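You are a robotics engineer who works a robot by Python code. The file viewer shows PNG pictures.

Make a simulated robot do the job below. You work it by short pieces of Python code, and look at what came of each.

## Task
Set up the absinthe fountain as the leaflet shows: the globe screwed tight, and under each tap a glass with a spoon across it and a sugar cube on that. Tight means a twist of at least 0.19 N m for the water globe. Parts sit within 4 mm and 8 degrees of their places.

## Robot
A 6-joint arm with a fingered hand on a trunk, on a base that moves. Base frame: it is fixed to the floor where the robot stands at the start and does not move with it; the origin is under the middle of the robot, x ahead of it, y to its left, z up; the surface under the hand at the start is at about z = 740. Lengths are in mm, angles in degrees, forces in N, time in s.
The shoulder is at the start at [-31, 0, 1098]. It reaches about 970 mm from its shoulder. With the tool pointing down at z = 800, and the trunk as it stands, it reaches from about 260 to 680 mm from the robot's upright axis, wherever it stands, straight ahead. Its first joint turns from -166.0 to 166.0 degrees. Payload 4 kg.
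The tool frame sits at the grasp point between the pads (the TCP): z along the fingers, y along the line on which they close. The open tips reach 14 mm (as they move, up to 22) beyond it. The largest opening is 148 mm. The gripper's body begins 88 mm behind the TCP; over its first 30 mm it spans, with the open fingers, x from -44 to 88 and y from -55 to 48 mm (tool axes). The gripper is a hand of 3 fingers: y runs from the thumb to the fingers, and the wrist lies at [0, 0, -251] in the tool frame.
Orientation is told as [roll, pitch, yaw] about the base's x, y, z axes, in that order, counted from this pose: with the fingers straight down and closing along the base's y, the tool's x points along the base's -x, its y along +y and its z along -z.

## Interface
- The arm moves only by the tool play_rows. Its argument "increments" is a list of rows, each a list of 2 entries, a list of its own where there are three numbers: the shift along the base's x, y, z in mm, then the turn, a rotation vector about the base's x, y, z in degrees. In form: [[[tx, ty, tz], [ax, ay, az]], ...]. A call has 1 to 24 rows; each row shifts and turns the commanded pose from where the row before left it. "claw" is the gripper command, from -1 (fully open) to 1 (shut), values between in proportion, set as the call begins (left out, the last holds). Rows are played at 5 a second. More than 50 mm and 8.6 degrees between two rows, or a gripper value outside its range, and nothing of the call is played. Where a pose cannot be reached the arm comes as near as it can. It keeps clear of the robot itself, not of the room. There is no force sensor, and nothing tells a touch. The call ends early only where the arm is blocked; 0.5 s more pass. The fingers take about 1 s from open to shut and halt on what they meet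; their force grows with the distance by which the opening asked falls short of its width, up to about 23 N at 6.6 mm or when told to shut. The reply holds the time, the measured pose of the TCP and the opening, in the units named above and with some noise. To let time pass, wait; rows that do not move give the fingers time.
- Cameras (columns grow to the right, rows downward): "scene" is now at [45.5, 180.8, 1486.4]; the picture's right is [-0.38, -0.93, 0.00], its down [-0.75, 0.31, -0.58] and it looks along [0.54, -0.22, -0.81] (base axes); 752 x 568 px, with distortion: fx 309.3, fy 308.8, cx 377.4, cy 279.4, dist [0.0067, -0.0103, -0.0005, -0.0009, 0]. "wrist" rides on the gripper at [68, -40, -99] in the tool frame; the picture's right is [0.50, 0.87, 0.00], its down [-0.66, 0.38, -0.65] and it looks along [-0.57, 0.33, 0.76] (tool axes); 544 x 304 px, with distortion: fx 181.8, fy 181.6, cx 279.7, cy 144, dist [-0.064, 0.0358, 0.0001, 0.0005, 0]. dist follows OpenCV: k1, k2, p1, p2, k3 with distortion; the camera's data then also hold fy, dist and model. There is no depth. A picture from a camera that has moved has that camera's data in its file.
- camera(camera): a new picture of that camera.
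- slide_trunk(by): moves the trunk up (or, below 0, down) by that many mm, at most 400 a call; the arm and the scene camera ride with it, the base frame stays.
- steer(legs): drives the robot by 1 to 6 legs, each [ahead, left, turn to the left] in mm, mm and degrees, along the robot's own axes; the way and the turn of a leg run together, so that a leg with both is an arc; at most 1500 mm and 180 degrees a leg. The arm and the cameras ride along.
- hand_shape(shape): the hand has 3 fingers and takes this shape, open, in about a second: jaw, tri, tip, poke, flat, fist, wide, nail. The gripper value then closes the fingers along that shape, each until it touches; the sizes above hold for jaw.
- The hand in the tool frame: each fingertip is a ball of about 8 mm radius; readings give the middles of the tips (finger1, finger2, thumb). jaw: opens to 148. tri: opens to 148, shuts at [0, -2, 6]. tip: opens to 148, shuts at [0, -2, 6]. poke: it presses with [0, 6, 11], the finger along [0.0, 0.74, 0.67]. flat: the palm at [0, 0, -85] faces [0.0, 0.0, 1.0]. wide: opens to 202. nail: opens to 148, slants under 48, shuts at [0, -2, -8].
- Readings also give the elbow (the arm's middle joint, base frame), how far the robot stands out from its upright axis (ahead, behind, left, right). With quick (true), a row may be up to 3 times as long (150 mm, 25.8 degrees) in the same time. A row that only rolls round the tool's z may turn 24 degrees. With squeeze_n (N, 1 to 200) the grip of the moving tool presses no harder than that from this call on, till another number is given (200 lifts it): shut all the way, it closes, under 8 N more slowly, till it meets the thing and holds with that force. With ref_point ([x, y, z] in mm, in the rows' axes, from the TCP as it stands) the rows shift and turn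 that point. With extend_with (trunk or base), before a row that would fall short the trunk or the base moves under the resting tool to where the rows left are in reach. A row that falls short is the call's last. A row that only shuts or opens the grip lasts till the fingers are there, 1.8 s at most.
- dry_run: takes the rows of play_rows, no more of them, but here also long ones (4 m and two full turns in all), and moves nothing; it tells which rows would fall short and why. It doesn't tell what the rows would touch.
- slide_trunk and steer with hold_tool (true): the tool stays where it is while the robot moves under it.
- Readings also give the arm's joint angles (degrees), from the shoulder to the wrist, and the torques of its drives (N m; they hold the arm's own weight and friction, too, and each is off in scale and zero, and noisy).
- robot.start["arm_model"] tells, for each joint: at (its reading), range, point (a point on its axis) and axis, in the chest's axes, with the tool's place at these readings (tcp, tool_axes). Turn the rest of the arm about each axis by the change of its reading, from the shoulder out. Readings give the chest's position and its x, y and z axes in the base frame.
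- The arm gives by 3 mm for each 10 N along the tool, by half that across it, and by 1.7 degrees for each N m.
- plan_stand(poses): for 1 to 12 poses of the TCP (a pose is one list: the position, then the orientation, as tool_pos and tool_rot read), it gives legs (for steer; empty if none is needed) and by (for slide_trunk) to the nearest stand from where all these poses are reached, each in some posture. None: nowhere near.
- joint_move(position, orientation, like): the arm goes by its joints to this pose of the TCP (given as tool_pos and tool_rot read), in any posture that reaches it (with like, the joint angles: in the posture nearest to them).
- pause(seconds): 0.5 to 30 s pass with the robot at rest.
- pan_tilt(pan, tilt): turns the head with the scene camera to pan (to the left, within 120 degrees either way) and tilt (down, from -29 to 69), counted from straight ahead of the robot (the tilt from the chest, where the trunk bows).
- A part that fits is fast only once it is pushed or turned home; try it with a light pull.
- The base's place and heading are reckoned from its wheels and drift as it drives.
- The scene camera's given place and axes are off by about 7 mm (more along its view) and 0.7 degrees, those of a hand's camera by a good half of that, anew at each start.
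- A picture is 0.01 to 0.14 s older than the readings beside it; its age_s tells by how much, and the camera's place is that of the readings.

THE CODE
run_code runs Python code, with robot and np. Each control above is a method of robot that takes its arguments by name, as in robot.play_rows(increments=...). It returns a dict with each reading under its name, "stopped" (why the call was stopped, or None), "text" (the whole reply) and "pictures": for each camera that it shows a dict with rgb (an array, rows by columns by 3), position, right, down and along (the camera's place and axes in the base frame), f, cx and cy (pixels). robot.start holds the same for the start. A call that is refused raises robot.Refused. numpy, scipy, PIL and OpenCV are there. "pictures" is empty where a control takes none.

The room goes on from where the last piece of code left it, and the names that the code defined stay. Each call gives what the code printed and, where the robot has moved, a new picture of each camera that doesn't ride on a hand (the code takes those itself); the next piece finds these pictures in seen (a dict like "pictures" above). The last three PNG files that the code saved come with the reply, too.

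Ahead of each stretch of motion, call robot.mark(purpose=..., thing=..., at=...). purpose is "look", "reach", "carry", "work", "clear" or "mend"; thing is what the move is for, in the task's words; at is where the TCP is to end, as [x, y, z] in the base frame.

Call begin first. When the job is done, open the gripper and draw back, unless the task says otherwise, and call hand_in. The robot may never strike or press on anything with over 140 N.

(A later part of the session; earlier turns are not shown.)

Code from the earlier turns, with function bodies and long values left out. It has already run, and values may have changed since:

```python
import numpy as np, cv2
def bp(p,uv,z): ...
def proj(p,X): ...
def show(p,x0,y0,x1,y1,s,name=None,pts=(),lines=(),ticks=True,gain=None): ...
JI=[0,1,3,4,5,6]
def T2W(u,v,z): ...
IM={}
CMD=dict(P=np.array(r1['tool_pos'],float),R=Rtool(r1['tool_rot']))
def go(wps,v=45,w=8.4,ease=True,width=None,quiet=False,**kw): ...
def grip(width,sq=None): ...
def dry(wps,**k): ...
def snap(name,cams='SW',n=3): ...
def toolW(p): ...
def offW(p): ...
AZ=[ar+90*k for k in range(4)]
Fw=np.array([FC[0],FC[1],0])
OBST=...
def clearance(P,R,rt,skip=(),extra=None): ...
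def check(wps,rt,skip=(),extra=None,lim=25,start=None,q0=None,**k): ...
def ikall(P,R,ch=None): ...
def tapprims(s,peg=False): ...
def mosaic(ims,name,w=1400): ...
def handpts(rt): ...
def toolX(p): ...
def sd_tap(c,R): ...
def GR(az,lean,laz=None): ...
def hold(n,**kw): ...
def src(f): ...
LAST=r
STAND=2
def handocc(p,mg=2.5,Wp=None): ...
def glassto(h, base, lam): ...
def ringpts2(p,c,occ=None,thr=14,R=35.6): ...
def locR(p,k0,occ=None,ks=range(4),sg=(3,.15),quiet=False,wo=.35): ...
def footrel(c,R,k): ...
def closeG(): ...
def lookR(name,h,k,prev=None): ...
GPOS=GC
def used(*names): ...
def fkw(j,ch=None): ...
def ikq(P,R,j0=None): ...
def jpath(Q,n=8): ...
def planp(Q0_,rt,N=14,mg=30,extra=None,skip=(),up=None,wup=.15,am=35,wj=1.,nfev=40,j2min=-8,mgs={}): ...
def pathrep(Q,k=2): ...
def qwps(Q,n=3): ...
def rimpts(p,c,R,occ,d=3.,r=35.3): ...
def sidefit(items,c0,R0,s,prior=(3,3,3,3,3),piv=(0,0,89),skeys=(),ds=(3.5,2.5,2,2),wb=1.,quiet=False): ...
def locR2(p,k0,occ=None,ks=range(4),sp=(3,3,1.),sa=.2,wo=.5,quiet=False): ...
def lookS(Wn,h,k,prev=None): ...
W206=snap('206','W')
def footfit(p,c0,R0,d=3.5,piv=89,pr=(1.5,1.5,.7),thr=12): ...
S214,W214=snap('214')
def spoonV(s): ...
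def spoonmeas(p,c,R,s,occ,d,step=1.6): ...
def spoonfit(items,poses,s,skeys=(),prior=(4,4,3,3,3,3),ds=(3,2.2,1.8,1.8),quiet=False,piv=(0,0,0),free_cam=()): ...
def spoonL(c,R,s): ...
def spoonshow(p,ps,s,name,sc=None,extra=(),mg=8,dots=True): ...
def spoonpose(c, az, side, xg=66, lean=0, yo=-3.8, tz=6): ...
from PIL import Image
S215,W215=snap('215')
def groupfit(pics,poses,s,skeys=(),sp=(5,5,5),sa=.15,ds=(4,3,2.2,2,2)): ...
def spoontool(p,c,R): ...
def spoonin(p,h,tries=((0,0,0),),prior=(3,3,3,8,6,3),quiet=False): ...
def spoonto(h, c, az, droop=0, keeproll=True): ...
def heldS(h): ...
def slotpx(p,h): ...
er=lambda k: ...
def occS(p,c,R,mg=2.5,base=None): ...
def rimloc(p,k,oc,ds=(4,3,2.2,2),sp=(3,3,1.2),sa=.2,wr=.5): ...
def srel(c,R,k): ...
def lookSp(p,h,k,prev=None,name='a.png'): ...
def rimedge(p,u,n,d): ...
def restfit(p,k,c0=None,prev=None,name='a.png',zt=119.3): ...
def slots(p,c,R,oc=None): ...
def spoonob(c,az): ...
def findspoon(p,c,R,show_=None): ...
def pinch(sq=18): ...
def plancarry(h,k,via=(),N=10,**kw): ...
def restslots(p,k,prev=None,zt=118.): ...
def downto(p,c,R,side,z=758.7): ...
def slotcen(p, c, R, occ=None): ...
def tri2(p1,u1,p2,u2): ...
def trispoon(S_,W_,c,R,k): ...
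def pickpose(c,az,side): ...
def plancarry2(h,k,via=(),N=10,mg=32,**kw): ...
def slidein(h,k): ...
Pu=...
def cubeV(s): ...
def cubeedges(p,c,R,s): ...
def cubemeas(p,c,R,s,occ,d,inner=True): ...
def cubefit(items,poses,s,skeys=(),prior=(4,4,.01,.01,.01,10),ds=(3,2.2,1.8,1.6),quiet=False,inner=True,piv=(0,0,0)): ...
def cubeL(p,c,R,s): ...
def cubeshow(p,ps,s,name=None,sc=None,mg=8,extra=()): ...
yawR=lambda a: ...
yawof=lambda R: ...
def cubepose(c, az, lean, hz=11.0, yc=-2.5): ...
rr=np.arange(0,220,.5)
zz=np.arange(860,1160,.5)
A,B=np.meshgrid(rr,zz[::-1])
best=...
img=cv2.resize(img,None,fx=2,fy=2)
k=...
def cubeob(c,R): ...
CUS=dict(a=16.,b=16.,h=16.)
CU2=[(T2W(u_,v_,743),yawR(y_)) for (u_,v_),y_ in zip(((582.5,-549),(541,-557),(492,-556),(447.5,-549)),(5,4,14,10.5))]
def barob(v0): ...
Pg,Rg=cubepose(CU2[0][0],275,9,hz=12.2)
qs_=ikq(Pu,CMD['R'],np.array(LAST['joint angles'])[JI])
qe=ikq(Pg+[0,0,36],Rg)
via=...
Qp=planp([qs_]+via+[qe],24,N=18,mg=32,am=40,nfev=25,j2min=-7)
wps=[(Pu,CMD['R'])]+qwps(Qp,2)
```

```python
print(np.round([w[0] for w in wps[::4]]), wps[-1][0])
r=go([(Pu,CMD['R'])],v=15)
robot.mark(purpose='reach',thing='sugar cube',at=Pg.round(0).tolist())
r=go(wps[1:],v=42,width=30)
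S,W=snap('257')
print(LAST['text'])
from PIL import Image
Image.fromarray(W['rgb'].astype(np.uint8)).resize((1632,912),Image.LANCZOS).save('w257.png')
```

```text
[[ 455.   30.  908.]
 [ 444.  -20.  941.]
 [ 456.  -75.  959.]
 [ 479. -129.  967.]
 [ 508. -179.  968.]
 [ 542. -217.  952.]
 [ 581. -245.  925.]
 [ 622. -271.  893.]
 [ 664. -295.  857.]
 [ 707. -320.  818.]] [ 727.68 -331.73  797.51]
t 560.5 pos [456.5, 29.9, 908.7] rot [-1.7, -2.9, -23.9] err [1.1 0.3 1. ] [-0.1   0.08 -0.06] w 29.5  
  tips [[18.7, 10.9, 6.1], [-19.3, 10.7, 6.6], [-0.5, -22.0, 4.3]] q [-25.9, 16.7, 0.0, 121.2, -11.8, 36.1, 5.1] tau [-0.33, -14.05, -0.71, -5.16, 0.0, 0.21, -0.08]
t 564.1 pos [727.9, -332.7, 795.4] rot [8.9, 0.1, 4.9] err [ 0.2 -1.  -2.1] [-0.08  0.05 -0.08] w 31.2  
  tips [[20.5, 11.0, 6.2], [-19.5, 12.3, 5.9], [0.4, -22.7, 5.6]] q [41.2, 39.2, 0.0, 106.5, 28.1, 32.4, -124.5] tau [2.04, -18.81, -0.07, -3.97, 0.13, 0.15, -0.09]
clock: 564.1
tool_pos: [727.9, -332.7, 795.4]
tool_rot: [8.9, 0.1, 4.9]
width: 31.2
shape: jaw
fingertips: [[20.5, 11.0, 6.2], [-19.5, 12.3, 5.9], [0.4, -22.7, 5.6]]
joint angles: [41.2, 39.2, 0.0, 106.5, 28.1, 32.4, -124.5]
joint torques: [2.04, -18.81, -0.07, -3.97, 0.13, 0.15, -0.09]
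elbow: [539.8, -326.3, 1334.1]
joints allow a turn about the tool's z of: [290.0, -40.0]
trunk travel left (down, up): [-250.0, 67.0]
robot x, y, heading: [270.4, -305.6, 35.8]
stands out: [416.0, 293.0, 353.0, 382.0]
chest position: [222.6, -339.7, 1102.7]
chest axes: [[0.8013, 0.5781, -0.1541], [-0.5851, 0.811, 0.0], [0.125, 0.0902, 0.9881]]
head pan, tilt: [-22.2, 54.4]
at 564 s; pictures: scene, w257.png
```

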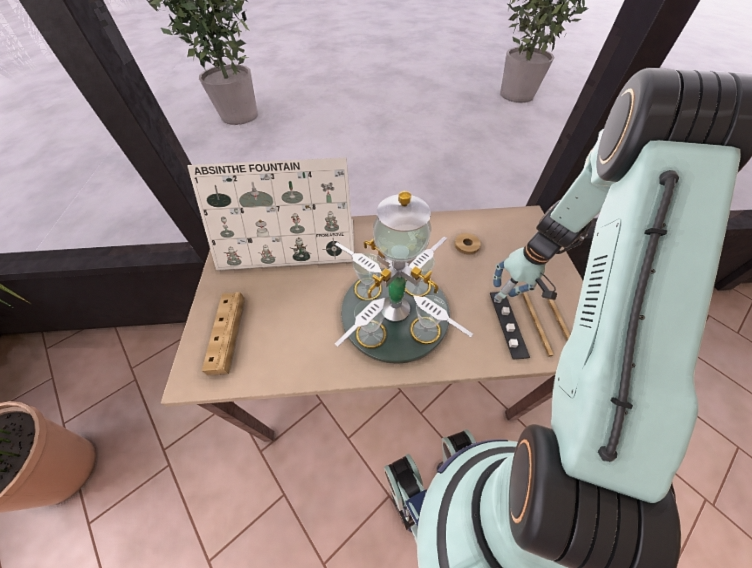

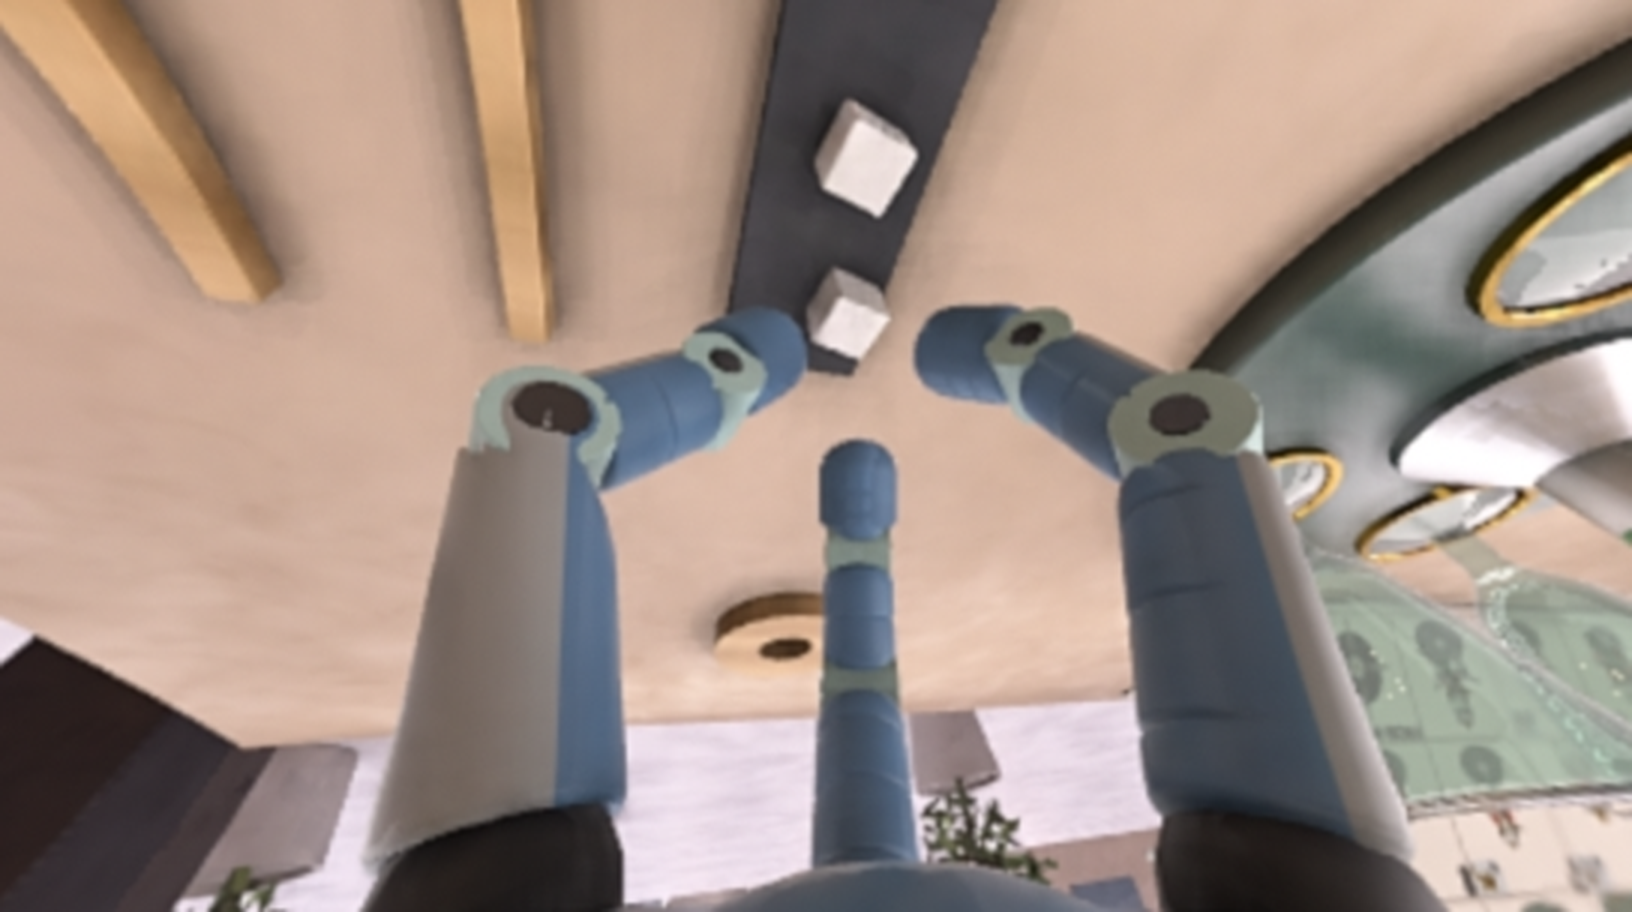

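```python
print(CUS); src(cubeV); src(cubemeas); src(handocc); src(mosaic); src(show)
mosaic([cubeshow(W,CU2[:2],CUS),cubeshow(S,CU2,CUS)],'a.png')
```

```text
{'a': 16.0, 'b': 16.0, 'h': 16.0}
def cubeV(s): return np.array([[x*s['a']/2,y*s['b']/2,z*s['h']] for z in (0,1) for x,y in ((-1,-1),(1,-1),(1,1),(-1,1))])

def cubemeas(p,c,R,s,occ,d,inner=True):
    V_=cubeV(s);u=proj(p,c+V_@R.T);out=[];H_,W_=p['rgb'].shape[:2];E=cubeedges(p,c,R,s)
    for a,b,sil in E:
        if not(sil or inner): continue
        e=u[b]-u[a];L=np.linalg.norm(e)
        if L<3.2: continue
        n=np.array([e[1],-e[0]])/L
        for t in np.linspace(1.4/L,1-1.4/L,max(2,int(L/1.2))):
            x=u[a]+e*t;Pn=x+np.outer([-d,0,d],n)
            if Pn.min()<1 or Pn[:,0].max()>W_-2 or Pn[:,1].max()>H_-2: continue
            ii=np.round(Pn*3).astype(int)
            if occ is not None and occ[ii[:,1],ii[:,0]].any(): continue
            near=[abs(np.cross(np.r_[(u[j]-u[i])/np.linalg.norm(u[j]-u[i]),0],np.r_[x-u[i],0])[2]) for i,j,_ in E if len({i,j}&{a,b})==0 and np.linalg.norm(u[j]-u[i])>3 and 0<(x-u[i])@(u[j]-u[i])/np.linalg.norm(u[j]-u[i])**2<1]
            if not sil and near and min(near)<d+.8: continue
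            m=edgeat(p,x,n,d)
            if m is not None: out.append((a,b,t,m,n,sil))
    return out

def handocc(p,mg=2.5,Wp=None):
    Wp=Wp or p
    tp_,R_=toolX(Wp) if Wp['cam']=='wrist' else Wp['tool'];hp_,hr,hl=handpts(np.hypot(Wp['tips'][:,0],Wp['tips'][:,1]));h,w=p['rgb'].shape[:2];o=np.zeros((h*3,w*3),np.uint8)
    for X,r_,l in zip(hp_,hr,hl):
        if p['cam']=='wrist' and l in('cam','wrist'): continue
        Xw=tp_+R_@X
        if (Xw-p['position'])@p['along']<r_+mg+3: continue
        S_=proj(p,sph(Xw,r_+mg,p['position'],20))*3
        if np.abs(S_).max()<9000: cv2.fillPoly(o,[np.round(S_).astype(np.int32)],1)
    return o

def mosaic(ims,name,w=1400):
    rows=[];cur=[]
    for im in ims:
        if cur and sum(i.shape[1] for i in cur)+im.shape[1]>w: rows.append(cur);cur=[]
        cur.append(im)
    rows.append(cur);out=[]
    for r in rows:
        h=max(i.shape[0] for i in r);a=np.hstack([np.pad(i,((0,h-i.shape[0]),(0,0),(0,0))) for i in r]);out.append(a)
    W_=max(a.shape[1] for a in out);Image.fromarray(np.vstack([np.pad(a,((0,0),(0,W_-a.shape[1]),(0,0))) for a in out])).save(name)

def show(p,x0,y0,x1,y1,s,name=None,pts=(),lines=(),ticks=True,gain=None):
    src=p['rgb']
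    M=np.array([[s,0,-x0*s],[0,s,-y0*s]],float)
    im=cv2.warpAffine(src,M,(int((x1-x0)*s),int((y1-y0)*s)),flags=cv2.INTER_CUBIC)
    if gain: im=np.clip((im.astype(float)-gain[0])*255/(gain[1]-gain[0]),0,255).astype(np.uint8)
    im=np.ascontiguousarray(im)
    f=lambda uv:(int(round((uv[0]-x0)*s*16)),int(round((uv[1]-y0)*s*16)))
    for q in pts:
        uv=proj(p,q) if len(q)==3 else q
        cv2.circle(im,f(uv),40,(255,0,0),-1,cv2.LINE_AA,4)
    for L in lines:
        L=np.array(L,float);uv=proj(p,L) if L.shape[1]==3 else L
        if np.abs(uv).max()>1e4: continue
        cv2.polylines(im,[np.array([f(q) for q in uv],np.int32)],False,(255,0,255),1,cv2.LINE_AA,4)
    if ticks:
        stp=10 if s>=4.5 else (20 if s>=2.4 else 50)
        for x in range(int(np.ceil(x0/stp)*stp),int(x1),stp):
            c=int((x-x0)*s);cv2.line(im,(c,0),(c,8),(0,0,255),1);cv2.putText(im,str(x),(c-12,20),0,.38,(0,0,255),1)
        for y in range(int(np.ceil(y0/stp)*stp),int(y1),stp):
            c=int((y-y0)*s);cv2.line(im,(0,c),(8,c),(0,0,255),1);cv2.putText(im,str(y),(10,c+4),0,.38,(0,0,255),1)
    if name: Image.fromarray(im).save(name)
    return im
at 564 s; pictures: a.png
```

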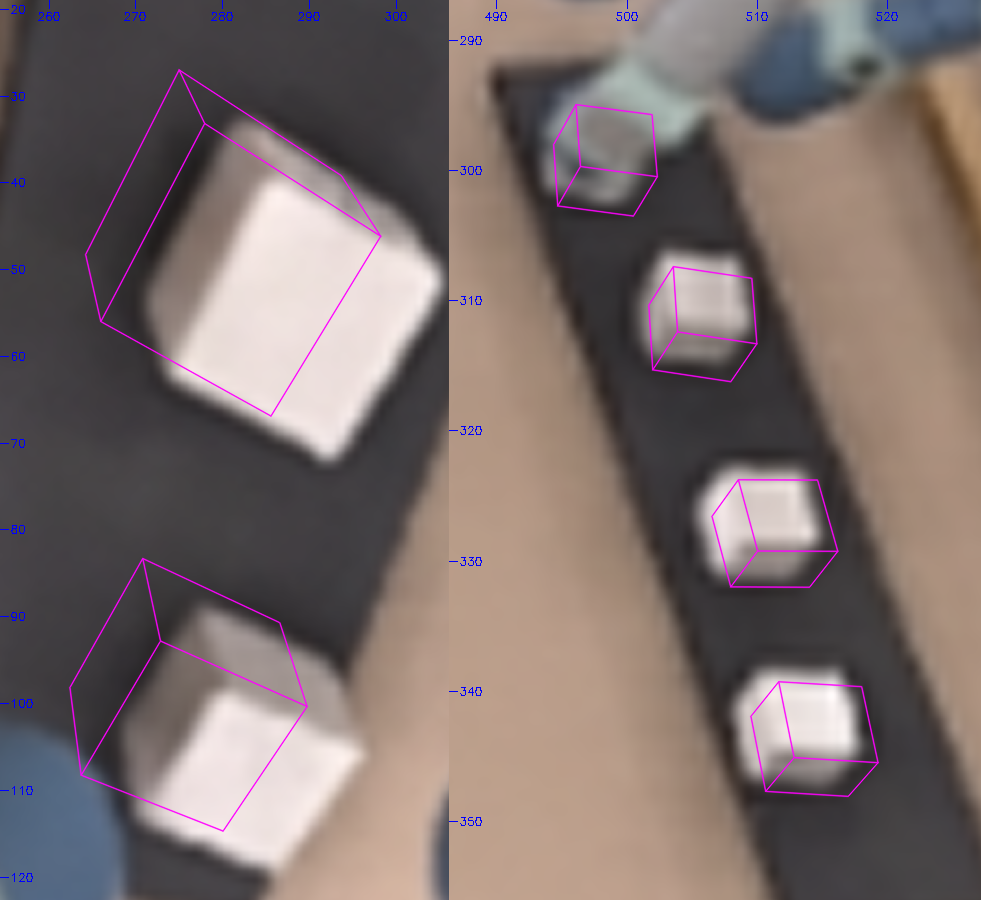

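```python
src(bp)
occ=handocc(W,1.5)
ini=[(bp(W,(288.7,55),759)-[0,0,16],CU2[1][1]),(bp(W,(283,108.5),759)-[0,0,16],CU2[0][1])][::-1]
print([i[0] for i in ini],[i[0]-c[0] for i,c in zip(ini,CU2)])
for z0 in (743,):
    ps,s=cubefit([(W,0,occ),(W,1,occ)],[(np.r_[c[:2],z0],R) for c,R in ini],CUS,(),prior=(6,6,6,.01,.01,10),ds=(3,2.5,2,1.8,1.6))
    print([(c.round(1),round(yawof(R),1)) for c,R in ps],s)
ps1,s1=cubefit([(W,0,occ),(W,1,occ)],ps,CUS,('a','b','h'),prior=(6,6,.01,.01,.01,10),ds=(2,1.8,1.6))
print([(c.round(1),round(yawof(R),1)) for c,R in ps1],s1)
d=np.mean([p_[0]-c[0] for p_,c in zip(ps,CU2)],0)
mosaic([cubeshow(W,ps,CUS),cubeshow(S,list(ps)+[(c+d,R) for c,R in CU2[2:]],CUS)],'a.png')
```

```text
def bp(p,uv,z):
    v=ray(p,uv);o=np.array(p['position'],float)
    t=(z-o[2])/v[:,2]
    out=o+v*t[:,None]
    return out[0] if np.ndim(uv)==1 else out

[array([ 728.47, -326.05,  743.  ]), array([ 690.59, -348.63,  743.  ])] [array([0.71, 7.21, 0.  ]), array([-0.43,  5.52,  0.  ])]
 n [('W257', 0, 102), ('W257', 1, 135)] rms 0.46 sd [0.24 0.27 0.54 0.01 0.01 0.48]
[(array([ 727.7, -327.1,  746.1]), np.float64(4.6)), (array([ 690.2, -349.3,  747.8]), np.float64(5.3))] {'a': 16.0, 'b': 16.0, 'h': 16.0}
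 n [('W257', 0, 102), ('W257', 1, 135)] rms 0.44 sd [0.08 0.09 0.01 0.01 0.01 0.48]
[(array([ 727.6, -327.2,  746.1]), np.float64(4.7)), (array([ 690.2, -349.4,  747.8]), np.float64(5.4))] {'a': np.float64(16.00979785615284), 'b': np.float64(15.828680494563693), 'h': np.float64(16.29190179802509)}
at 564 s; pictures: a.png
```

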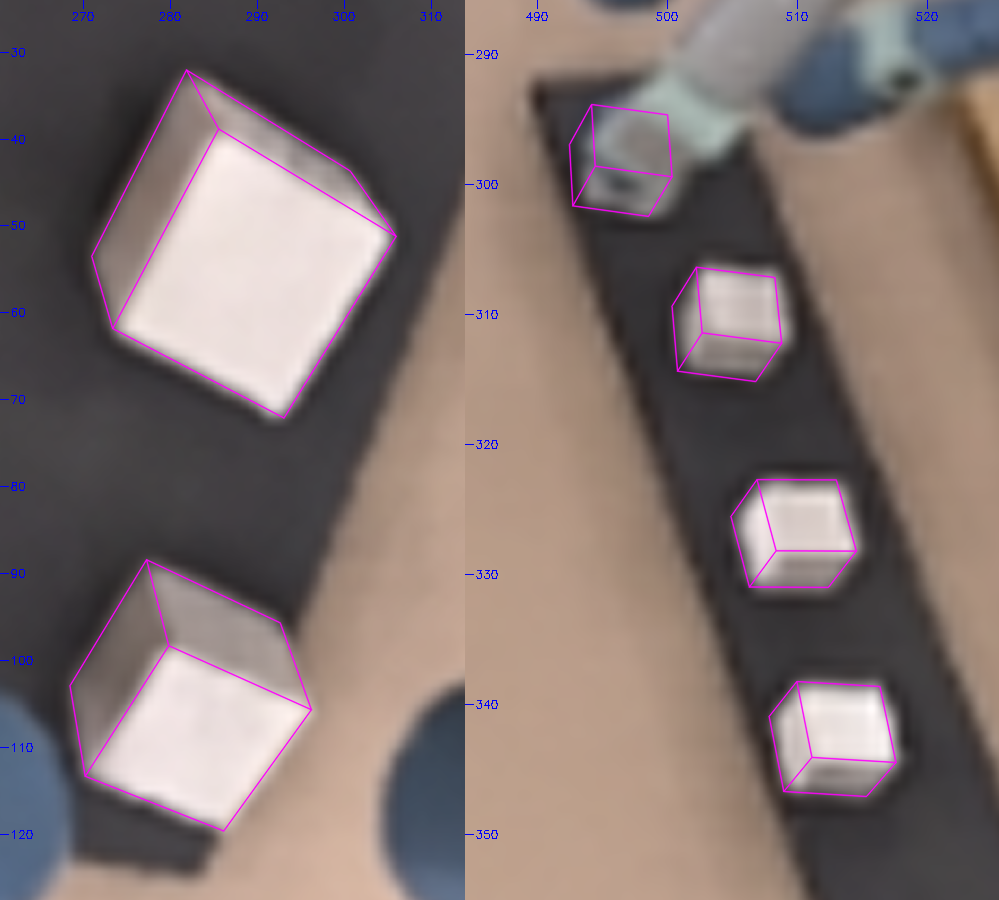

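```python
ps4=list(ps)+[(c+d,R) for c,R in CU2[2:]]
for nm,p in IM.items():
    if p['stand']!=STAND or p['cam']!='wrist': continue
    out=[]
    for k,(c,R) in enumerate(ps4):
        X=c+[0,0,8];dd=(X-p['position'])@p['along']
        if dd<30: continue
        v=(X-p['position']);cs=dd/np.linalg.norm(v)
        u=proj(p,X)
        if cs>.5 and 12<u[0]<532 and 12<u[1]<292 and np.linalg.norm(v)<330: out.append((k,u.round().tolist(),round(np.linalg.norm(v))))
    if out: print(nm,np.round(p['position']),out)
```

```text
W179 [ 705. -264.  967.] [(0, [251.0, 204.0], 223), (1, [239.0, 244.0], 228), (2, [212.0, 291.0], 242)]
W180 [ 730. -248.  942.] [(0, [249.0, 237.0], 204), (1, [235.0, 286.0], 216)]
W181 [ 732. -247.  942.] [(0, [249.0, 240.0], 204), (1, [234.0, 289.0], 216)]
W182 [ 734. -247.  943.] [(0, [247.0, 241.0], 205), (1, [232.0, 291.0], 218)]
W183 [ 734. -247.  942.] [(0, [247.0, 241.0], 205), (1, [232.0, 291.0], 217)]
W184 [ 736. -248.  975.] [(0, [238.0, 232.0], 235), (1, [225.0, 274.0], 246)]
W230 [ 713. -145.  987.] [(0, [109.0, 25.0], 296)]
W231 [ 713. -143.  983.] [(0, [102.0, 24.0], 294)]
W232 [ 713. -143.  983.] [(0, [102.0, 25.0], 294)]
W237 [ 547. -147.  988.] [(3, [306.0, 165.0], 327)]
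W238 [ 545. -148.  980.] [(2, [335.0, 168.0], 327), (3, [308.0, 168.0], 321)]
W239 [ 545. -148.  980.] [(2, [335.0, 168.0], 327), (3, [308.0, 168.0], 322)]
W240 [ 748. -579.  888.] [(0, [130.0, 198.0], 286), (1, [168.0, 205.0], 271), (2, [206.0, 216.0], 274), (3, [236.0, 226.0], 288)]
W241 [ 747. -576.  862.] [(0, [113.0, 217.0], 272), (1, [157.0, 224.0], 257), (2, [200.0, 233.0], 259), (3, [233.0, 243.0], 274)]
W242 [ 746. -574.  861.] [(0, [112.0, 218.0], 270), (1, [156.0, 225.0], 255), (2, [200.0, 234.0], 258), (3, [233.0, 244.0], 272)]
W243 [ 747. -576.  879.] [(0, [124.0, 204.0], 279), (1, [164.0, 211.0], 264), (2, [204.0, 221.0], 267), (3, [235.0, 232.0], 281)]
W249 [ 700. -591.  889.] [(0, [77.0, 182.0], 298), (1, [123.0, 190.0], 276), (2, [167.0, 202.0], 270), (3, [201.0, 214.0], 277)]
W250 [ 699. -596.  861.] [(0, [42.0, 209.0], 291), (1, [100.0, 215.0], 268), (2, [152.0, 225.0], 262), (3, [191.0, 236.0], 268)]
W251 [ 699. -596.  861.] [(0, [42.0, 209.0], 291), (1, [99.0, 215.0], 268), (2, [152.0, 226.0], 261), (3, [191.0, 237.0], 268)]
W252 [ 699. -594.  878.] [(0, [61.0, 191.0], 296), (1, [112.0, 199.0], 274), (2, [159.0, 211.0], 267), (3, [195.0, 223.0], 274)]
W257 [ 667. -394.  887.] [(0, [282.0, 104.0], 161), (1, [287.0, 52.0], 141)]
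at 564 s; pictures: none, as the robot has not moved
```

```python
its=[(W,0,occ),(W,1,occ),(S,1,None),(S,2,None),(S,3,None)]
pj,sj=cubefit(its,ps4,CUS,('a','b','h'),prior=(6,6,6,.01,.01,10),ds=(2,1.8,1.6))
print([(c.round(1),round(yawof(R),1)) for c,R in pj],sj)
mosaic([cubeshow(IM[n],ps4[:3],CUS,sc=6) for n in ('W179','W181')]+[cubeshow(IM[n],ps4,CUS,sc=6) for n in ('W241','W250')],'a.png')
```

```text
n [('W257', 0, 102), ('W257', 1, 135), ('S257', 1, 20), ('S257', 2, 21), ('S257', 3, 22)] rms 0.40 sd [0.35 0.39 0.83 0.01 0.01 0.48]
[(array([ 726.8, -328.1,  748. ]), np.float64(4.7)), (array([ 689.8, -350.1,  749.9]), np.float64(5.4)), (array([ 643.7, -364.6,  746.5]), np.float64(11.3)), (array([ 599.6, -371.9,  746.7]), np.float64(9.4))] {'a': np.float64(15.761816167661344), 'b': np.float64(15.601862389417757), 'h': np.float64(16.072464008723955)}
at 564 s; pictures: a.png
```

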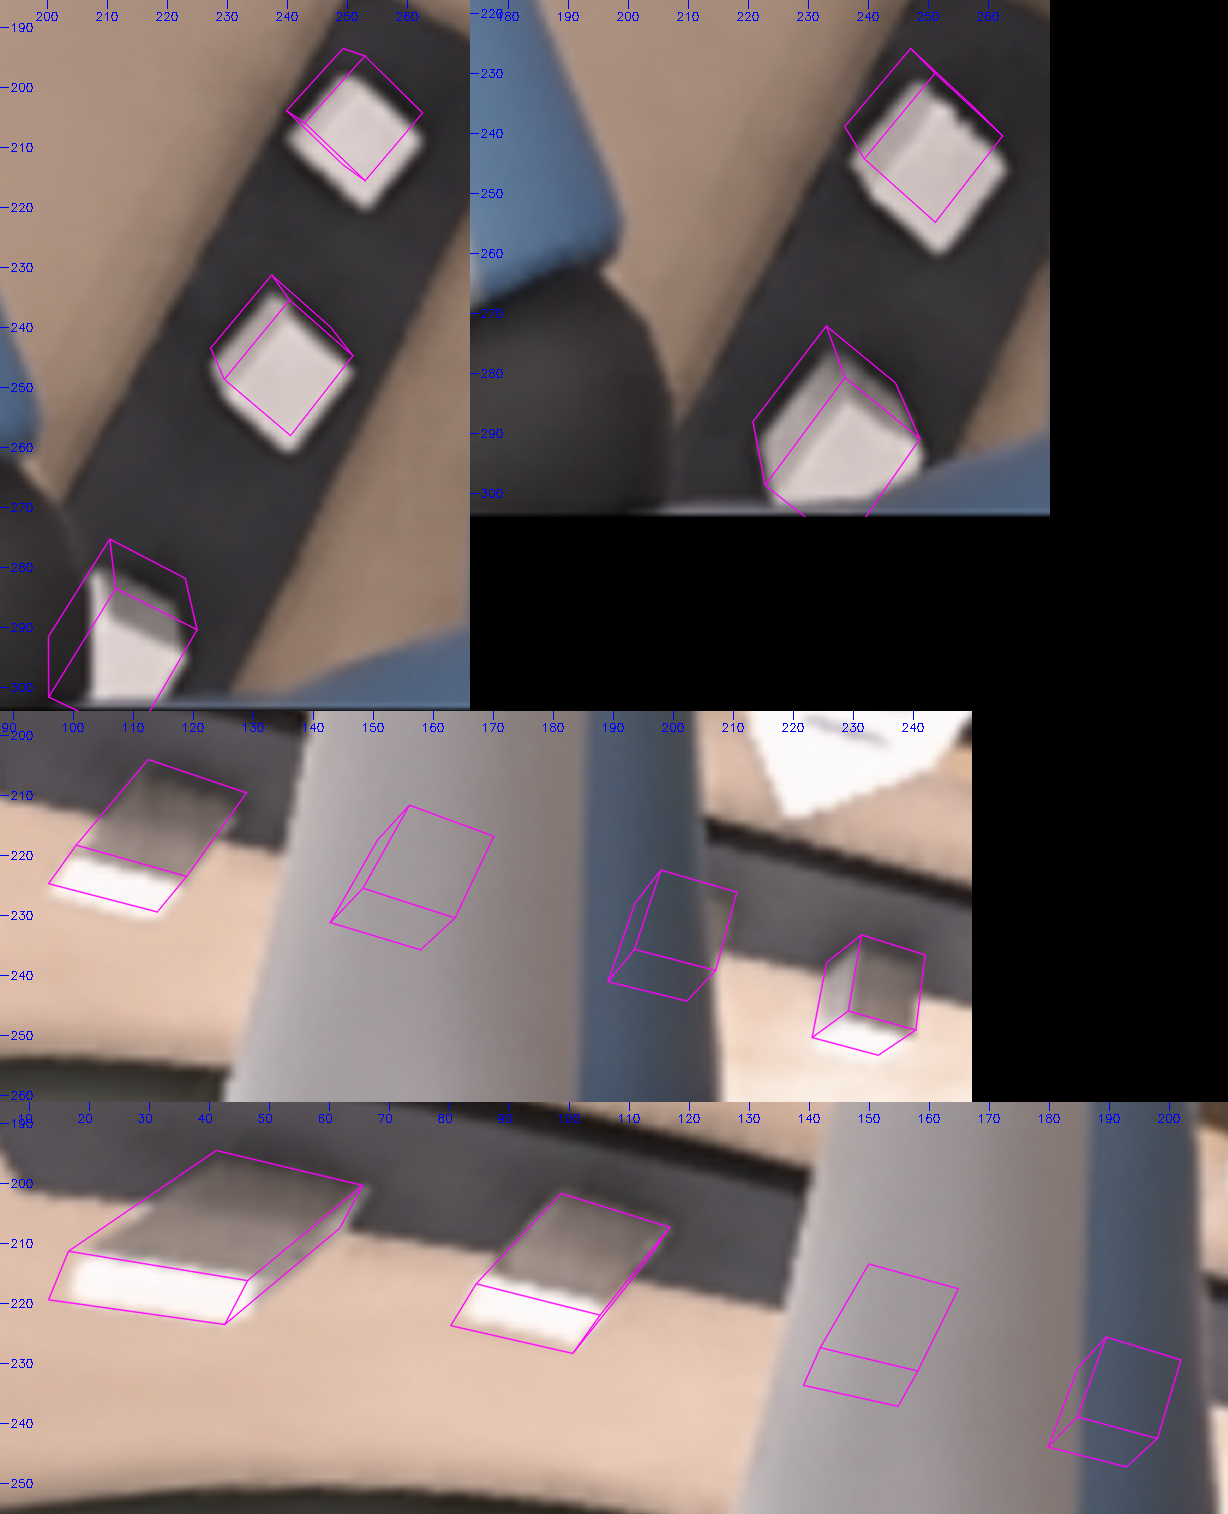

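```python
its=[(W,0,occ),(W,1,occ),(S,1,None),(S,2,None),(S,3,None)]
for n in ('W240','W241','W243','W249','W250','W252'):
    p=IM[n];o=handocc(p,2.5)
    its+=[(p,k,o) for k in range(4)]
pj,sj=cubefit(its,pj,CUS,('a','b','h'),prior=(6,6,6,.01,.01,10),ds=(2.5,2,1.8,1.6),quiet=True)
print(cubefit.cost,[(c.round(1),round(yawof(R),1)) for c,R in pj],sj)
mosaic([cubeshow(W,pj[:2],sj,sc=6),cubeshow(S,pj,sj,sc=9)]+[cubeshow(IM[n],pj,sj,sc=6) for n in ('W241','W250')],'a.png')
print(toolW(W)[0],toolX(W)[0],W['tool'][0],CMD['P'])
```

```text
0.9291140268052555 [(array([ 727.2, -327.6,  748.2]), np.float64(3.7)), (array([ 690.5, -349. ,  748. ]), np.float64(5.6)), (array([ 644.1, -364.8,  746.6]), np.float64(10.5)), (array([ 599. , -371.1,  748.9]), np.float64(7.3))] {'a': np.float64(16.18179207162821), 'b': np.float64(16.104171044691725), 'h': np.float64(14.660660846601267)}
[ 727.07 -331.95  796.74] [ 727.07 -331.95  796.74] [ 727.9 -332.7  795.4] [ 727.7 -331.7  797.5]
at 564 s; pictures: a.png
```

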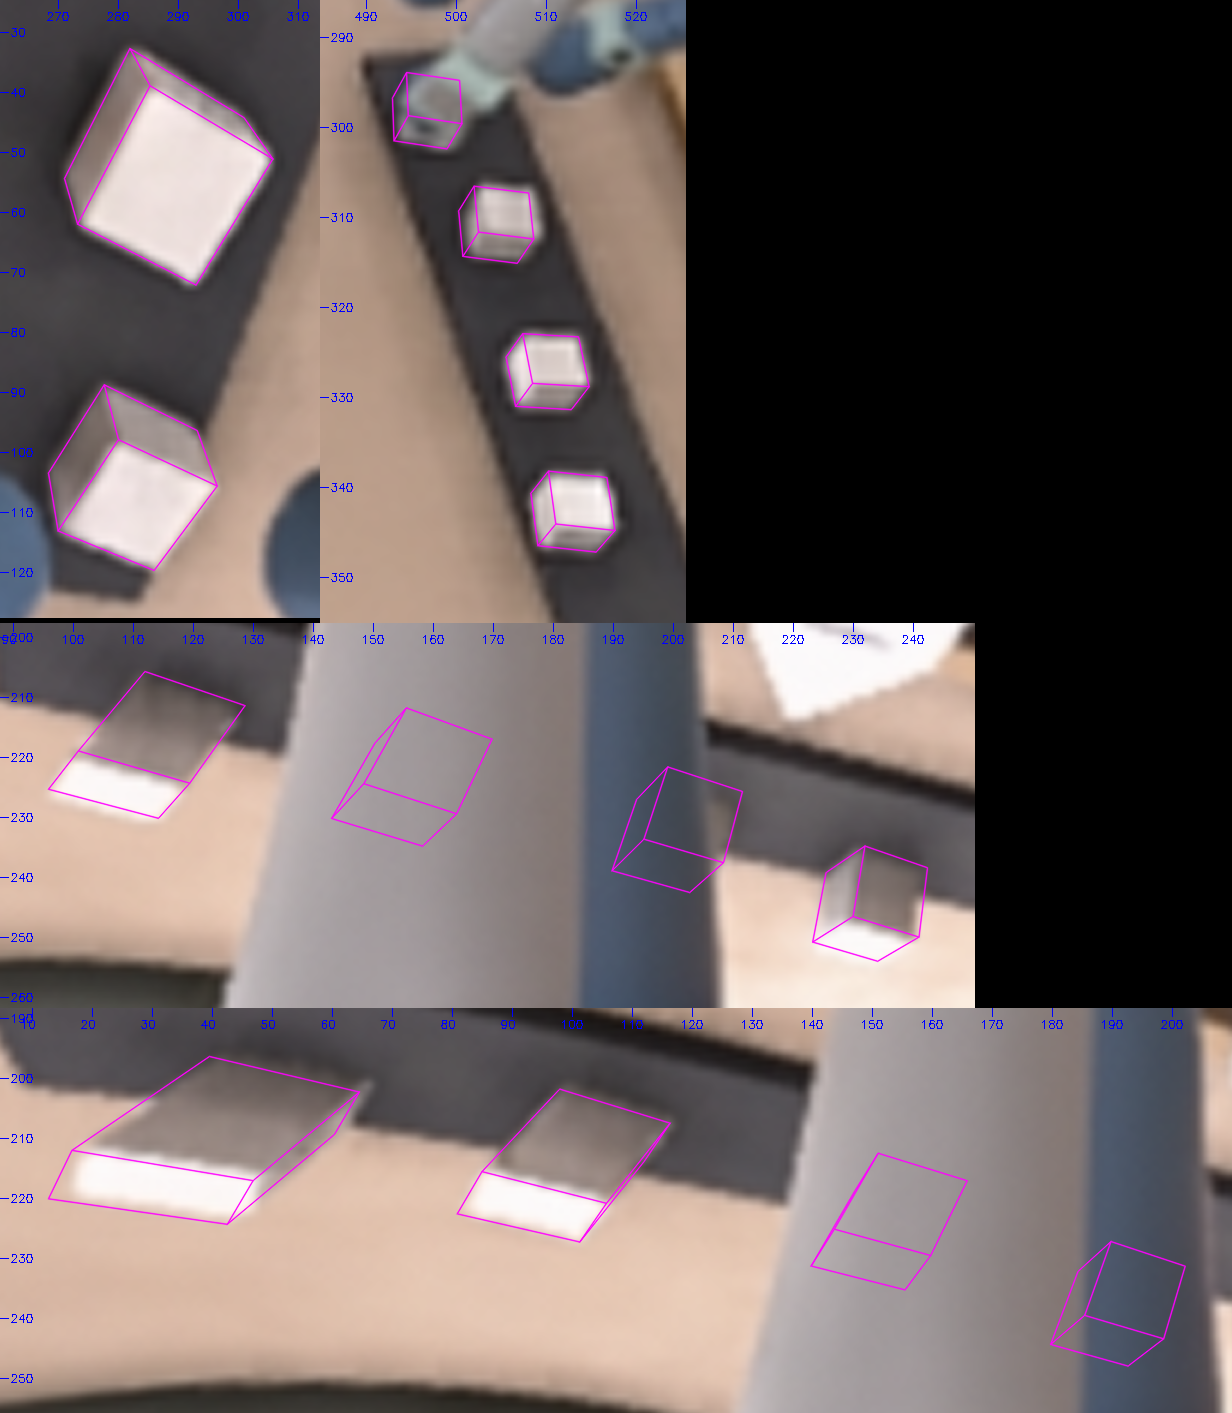

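```python
ZT=746.5
pq,_=cubefit([(W,0,occ),(W,1,occ)],[(np.r_[c[:2],ZT],R) for c,R in ps],CUS,(),prior=(6,6,.01,.01,.01,10),ds=(2,1.8,1.6))
print([(c.round(1),round(yawof(R),1)) for c,R in pq])
CU3=[pq[0],pq[1],(np.r_[pj[2][0][:2],ZT],yawR(11)),(np.r_[599.3,-371.6,ZT],yawR(9))]
for k in range(4): OBST['C%d'%k]=cubeob(*CU3[k])
Pg,Rg=cubepose(CU3[0][0],270+yawof(CU3[0][1]),9,hz=11.4)
of=offW(W);print(Pg,of)
for t in [(0,-22.7,5.6),(0,-18.5,6),(15,8,6),(-15,8,6)]: print((Pg+Rg@t-CU3[0][0]).round(1))
Pc=Pg-of
w_=[(Pc+[0,0,16],Rg),(Pc,Rg)]
check(w_,23,lim=12)
r=go(w_,v=12)
S,W=snap('258');occ=handocc(W,1.5)
pn,_=cubefit([(W,0,occ),(W,1,occ)],CU3[:2],CUS,(),prior=(6,6,6,.01,.01,10),ds=(3,2,1.8,1.6))
print([(c.round(1),round(yawof(R),1)) for c,R in pn]);tp,Rt=toolX(W);print(tp,[(tp+Rt@t-pn[0][0]).round(1) for t in W['tips']],Rt.T@(pn[0][0]+[0,0,11]-tp))
mosaic([show(W,220,70,350,190,6,None,lines=cubeL(W,*pn[0],CUS)),show(S,475,270,535,330,10)],'a.png')
```

```text
n [('W257', 0, 102), ('W257', 1, 135)] rms 0.51 sd [0.06 0.06 0.01 0.01 0.01 0.48]
[(array([ 727.6, -327.3,  746.5]), np.float64(4.6)), (array([ 690.4, -348.9,  746.5]), np.float64(5.5))]
[ 727.43 -325.76  764.22] [-0.63 -0.25 -0.76]
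[  1.6 -19.9   8.6]
[  1.3 -15.8   8.9]
[-15.8   9.1  13. ]
[14.1 11.5 13. ]
rows 1 ikerr 0.0 armclear 187 qmin [  40.   40.  106.   29.   29. -126.] qmax [  41.   43.  107.   31.   31. -125.] maxstep 1.5
   {'table': (7.8, 'f3tip', [728.0, -326.0, 765.0]), 'C0': (3.9, 'f3tip', [728.0, -326.0, 765.0])}
t 565.1 pos [727.9, -326.1, 764.7] rot [8.9, 0.1, 4.9] err [-0.2 -0.6 -0.3] [-0.08  0.05  0.32] w 31.3  
  tips [[20.5, 11.0, 6.2], [-19.5, 12.3, 5.9], [0.0, -22.8, 4.3]] q [40.2, 43.2, 0.0, 105.4, 30.4, 29.6, -126.2] tau [1.89, -18.43, -0.46, -3.66, 0.08, 0.12, -0.09]
 n [('W258', 0, 113), ('W258', 1, 169)] rms 0.43 sd [0.2  0.22 0.36 0.01 0.01 0.37]
[(array([ 728.7, -327.1,  744.6]), np.float64(4.6)), (array([ 691.2, -349.3,  745.5]), np.float64(5.4))]
[ 729.2  -326.2   763.45] [array([-20.9,  11. ,  14.6]), array([18.8, 15.6, 14.9]), array([  2.4, -20.8,  11.1])] [ 0.56 -2.11  7.66]
at 565 s; pictures: scene, a.png
```

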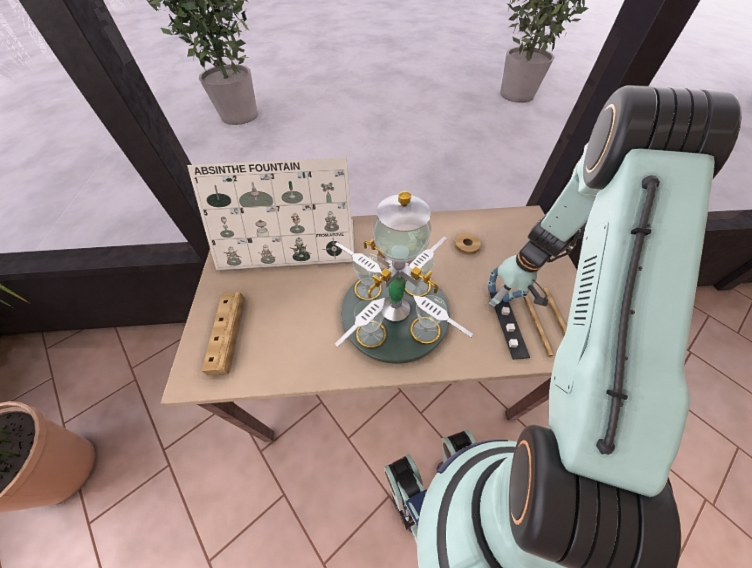

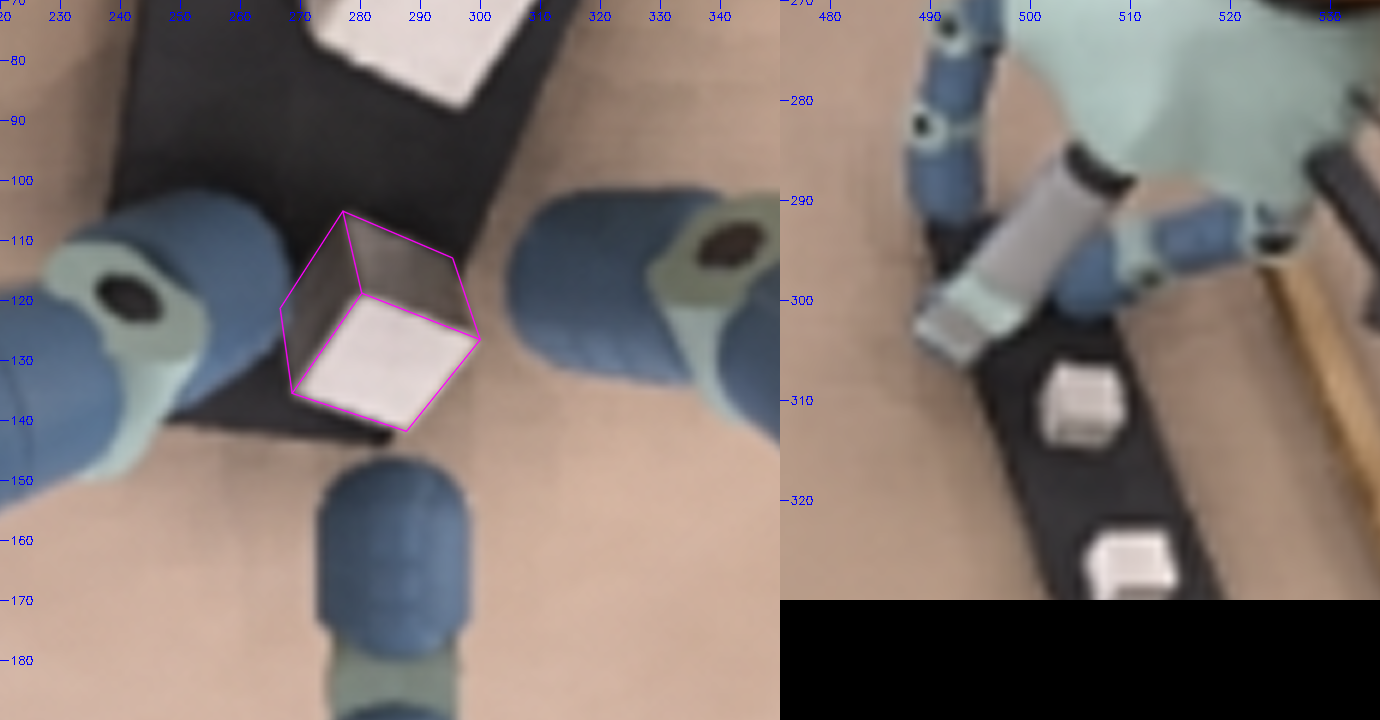

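```python
CU3[0]=pn[0]
r=go([(CMD['P']+[-.3,0,-2.2],CMD['R'])],v=5)
r=grip(0,3)
r=hold(3)
S,W=snap('259');occ=handocc(W,1.0)
def cubeinhand(W,c,R,pr=(5,5,5,8,8,10),ds=(3,2.2,1.8,1.6),occm=.8,more=()):
    occ=handocc(W,occm)
    pn,_=cubefit([(W,0,occ)],[(c,R)],CUS,(),prior=pr,ds=ds,piv=(0,0,8));c,R=pn[0];tp,Rt=toolX(W)
    print(' cube',c.round(1),'yaw %.1f'%yawof(R),'up',(np.degrees(R[:2,2])).round(1),'in tool',(Rt.T@(c+R@[0,0,8]-tp)).round(1),'tips in cube',[(R.T@(tp+Rt@t-c)).round(1).tolist() for t in W['tips']])
    return c,R
c0,R0=cubeinhand(W,*CU3[0])
mosaic([show(W,240,85,330,175,8,None,lines=cubeL(W,c0,R0,CUS)),show(W,240,85,330,175,8,None)],'a.png',w=1500)
```

```text
t 565.6 pos [728.5, -328.3, 763.2] rot [8.7, 0.0, 4.9] err [ 0.7 -2.8  0.4] [-0.27 -0.07  0.32] w 29.9  
  tips [[20.5, 11.0, 6.2], [-19.5, 12.3, 5.9], [0.3, -21.4, 4.8]] q [40.2, 43.2, 0.0, 105.5, 30.2, 29.3, -126.0] tau [0.31, -16.4, -0.31, -2.55, 0.13, 0.22, -0.05]
t 566.7 pos [729.6, -326.2, 762.3] rot [8.7, 0.0, 4.9] err [ 1.8 -0.7 -0.5] [-0.27 -0.07  0.32] w 18.5  
  tips [[13.8, 8.2, 5.7], [-13.4, 8.5, 5.0], [-0.2, -14.6, 4.5]] q [40.1, 43.4, 0.0, 105.4, 30.4, 29.2, -126.2] tau [1.42, -17.08, -0.62, -3.82, 0.15, 0.31, -0.14]
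t 567.5 pos [729.6, -326.2, 762.2] rot [8.7, 0.0, 4.9] err [ 1.8 -0.7 -0.6] [-0.27 -0.07  0.32] w 18.5  
  tips [[13.8, 8.2, 5.7], [-13.4, 8.5, 5.0], [-0.2, -14.6, 4.5]] q [40.1, 43.4, 0.0, 105.4, 30.5, 29.2, -126.3] tau [1.29, -17.36, -0.46, -3.41, 0.18, 0.37, -0.1]
 n [('W259', 0, 61)] rms 0.37 sd [0.36 0.44 0.65 0.66 0.53 0.64]
 cube [ 732.2 -324.3  742.9] yaw 2.4 up [ 0.4 -1.4] in tool [-2.7  2.2 10.7] tips in cube [[-16.7, 4.6, 13.6], [10.4, 6.0, 14.5], [-1.8, -17.5, 12.0]]
at 568 s; pictures: scene, a.png
```

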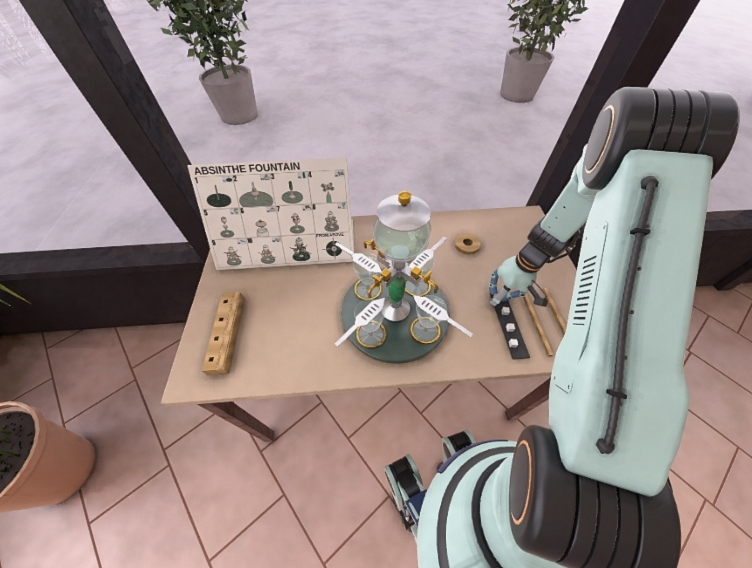

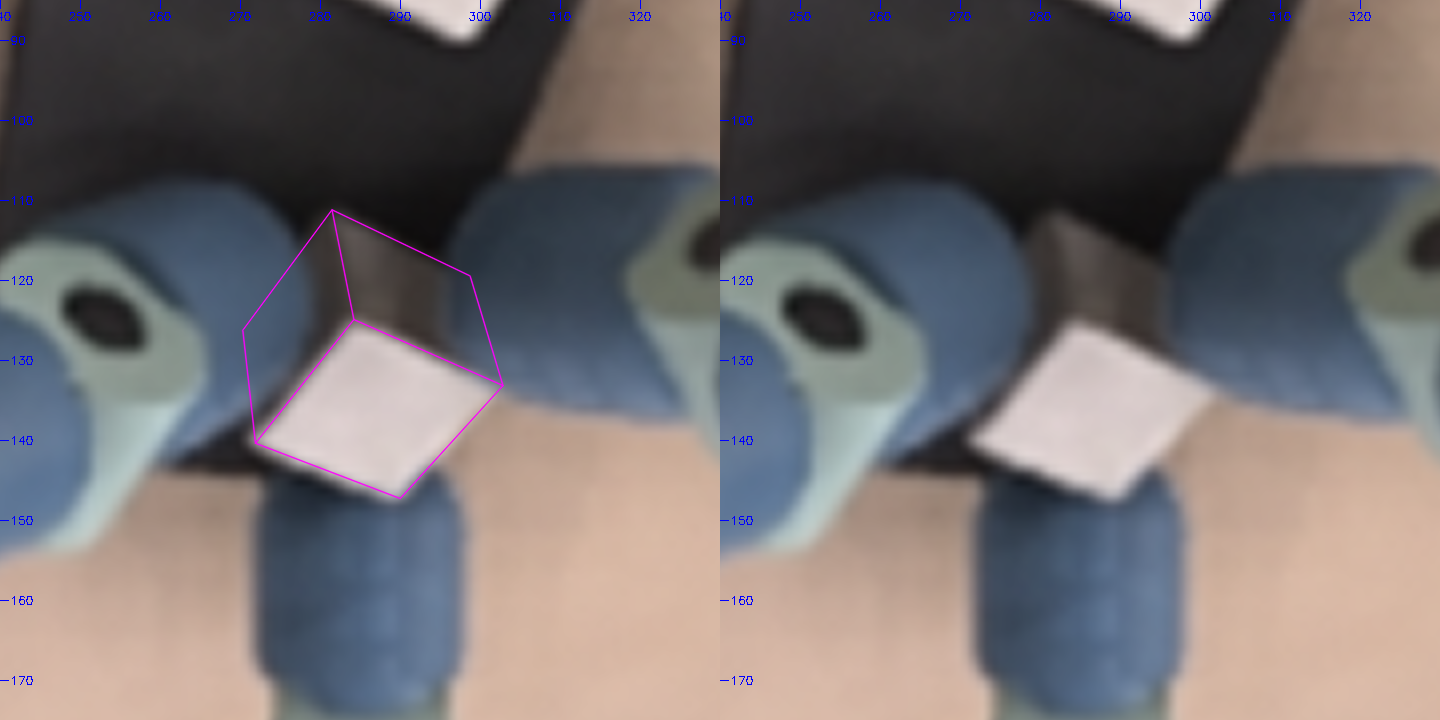

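```python
for sz in (15.5,15,14.5):
    CUS=dict(a=sz,b=sz,h=sz);print(sz)
    c1,R1=cubeinhand(W,c0+(W['position']-c0)*(1-sz/16),R0)
    p=IM['W258'];c2,R2=cubeinhand(p,CU3[0][0]+(p['position']-CU3[0][0])*(1-sz/16),CU3[0][1],pr=(5,5,5,.01,.01,10))
    p=IM['W257'];c2,R2=cubeinhand(p,pq[0][0]+(p['position']-pq[0][0])*(1-sz/16),CU3[0][1],pr=(5,5,5,.01,.01,10))
for n in ('W258','W259'):
    p=IM[n];tp,Rt=toolX(p);print(n,tp,[(tp+Rt@t).round(1) for t in p['tips']])
```

```text
15.5
 n [('W259', 0, 61)] rms 0.36 sd [0.36 0.42 0.63 0.67 0.53 0.65]
 cube [ 730.2 -326.4  746.3] yaw 2.1 up [ 0.5 -1.5] in tool [-0.6  0.8  7. ] tips in cube [[-14.7, 6.5, 10.1], [12.4, 8.0, 11.0], [0.3, -15.6, 8.5]]
 n [('W258', 0, 117)] rms 0.53 sd [0.19 0.21 0.33 0.01 0.01 0.36]
 cube [ 726.8 -329.1  748.1] yaw 4.5 up [-0.  0.] in tool [ 2.6 -3.8  6.9] tips in cube [[-18.0, 14.4, 11.0], [22.0, 16.0, 11.4], [2.8, -19.1, 7.5]]
 n [('W257', 0, 105)] rms 0.41 sd [0.23 0.26 0.51 0.01 0.01 0.47]
 cube [ 725.8 -329.3  750.6] yaw 4.5 up [-0.  0.] in tool [ 1.  -3.2 38.1] tips in cube [[-19.5, 8.9, 41.7], [20.5, 10.4, 42.2], [0.8, -24.3, 37.1]]
15
 n [('W259', 0, 61)] rms 0.36 sd [0.35 0.41 0.61 0.67 0.53 0.65]
 cube [ 728.3 -328.4  749.7] yaw 2.1 up [ 0.5 -1.5] in tool [ 1.5 -0.5  3.3] tips in cube [[-12.7, 8.4, 6.7], [14.5, 9.9, 7.6], [2.4, -13.7, 5.1]]
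 n [('W258', 0, 117)] rms 0.53 sd [0.18 0.2  0.32 0.01 0.01 0.36]
 cube [ 724.9 -331.1  751.5] yaw 4.5 up [-0.  0.] in tool [ 4.6 -5.   3.2] tips in cube [[-16.0, 16.2, 7.6], [24.0, 17.7, 8.0], [4.8, -17.3, 4.1]]
 n [('W257', 0, 105)] rms 0.41 sd [0.22 0.25 0.49 0.01 0.01 0.47]
 cube [ 723.9 -331.4  755. ] yaw 4.5 up [-0.  0.] in tool [ 3.1 -4.4 33.4] tips in cube [[-17.5, 10.9, 37.3], [22.5, 12.3, 37.8], [2.8, -22.4, 32.7]]
14.5
 n [('W259', 0, 61)] rms 0.36 sd [0.33 0.39 0.59 0.67 0.53 0.65]
 cube [ 726.3 -330.5  753.1] yaw 2.1 up [ 0.5 -1.5] in tool [ 3.6 -1.9 -0.3] tips in cube [[-10.6, 10.3, 3.3], [16.5, 11.8, 4.1], [4.4, -11.8, 1.7]]
 n [('W258', 0, 117)] rms 0.53 sd [0.18 0.19 0.31 0.01 0.01 0.36]
 cube [ 723.1 -333.   754.9] yaw 4.5 up [-0.  0.] in tool [ 6.7 -6.2 -0.4] tips in cube [[-14.0, 18.0, 4.2], [26.0, 19.5, 4.6], [6.7, -15.6, 0.7]]
 n [('W257', 0, 105)] rms 0.41 sd [0.22 0.24 0.48 0.01 0.01 0.47]
 cube [ 722.  -333.5  759.4] yaw 4.5 up [-0.  0.] in tool [ 5.1 -5.6 28.8] tips in cube [[-15.4, 12.8, 32.9], [24.6, 14.3, 33.4], [4.9, -20.5, 28.2]]
W258 [ 729.2  -326.2   763.45] [array([ 707.7, -316.2,  759.1]), array([ 747.5, -311.5,  759.5]), array([ 731. , -348. ,  755.6])]
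W259 [ 729.87 -328.46  761.08] [array([ 715.4, -320.7,  756.7]), array([ 742.5, -318.2,  757.4]), array([ 731.2, -342.2,  754.4])]
at 568 s; pictures: none, as the robot has not moved
```

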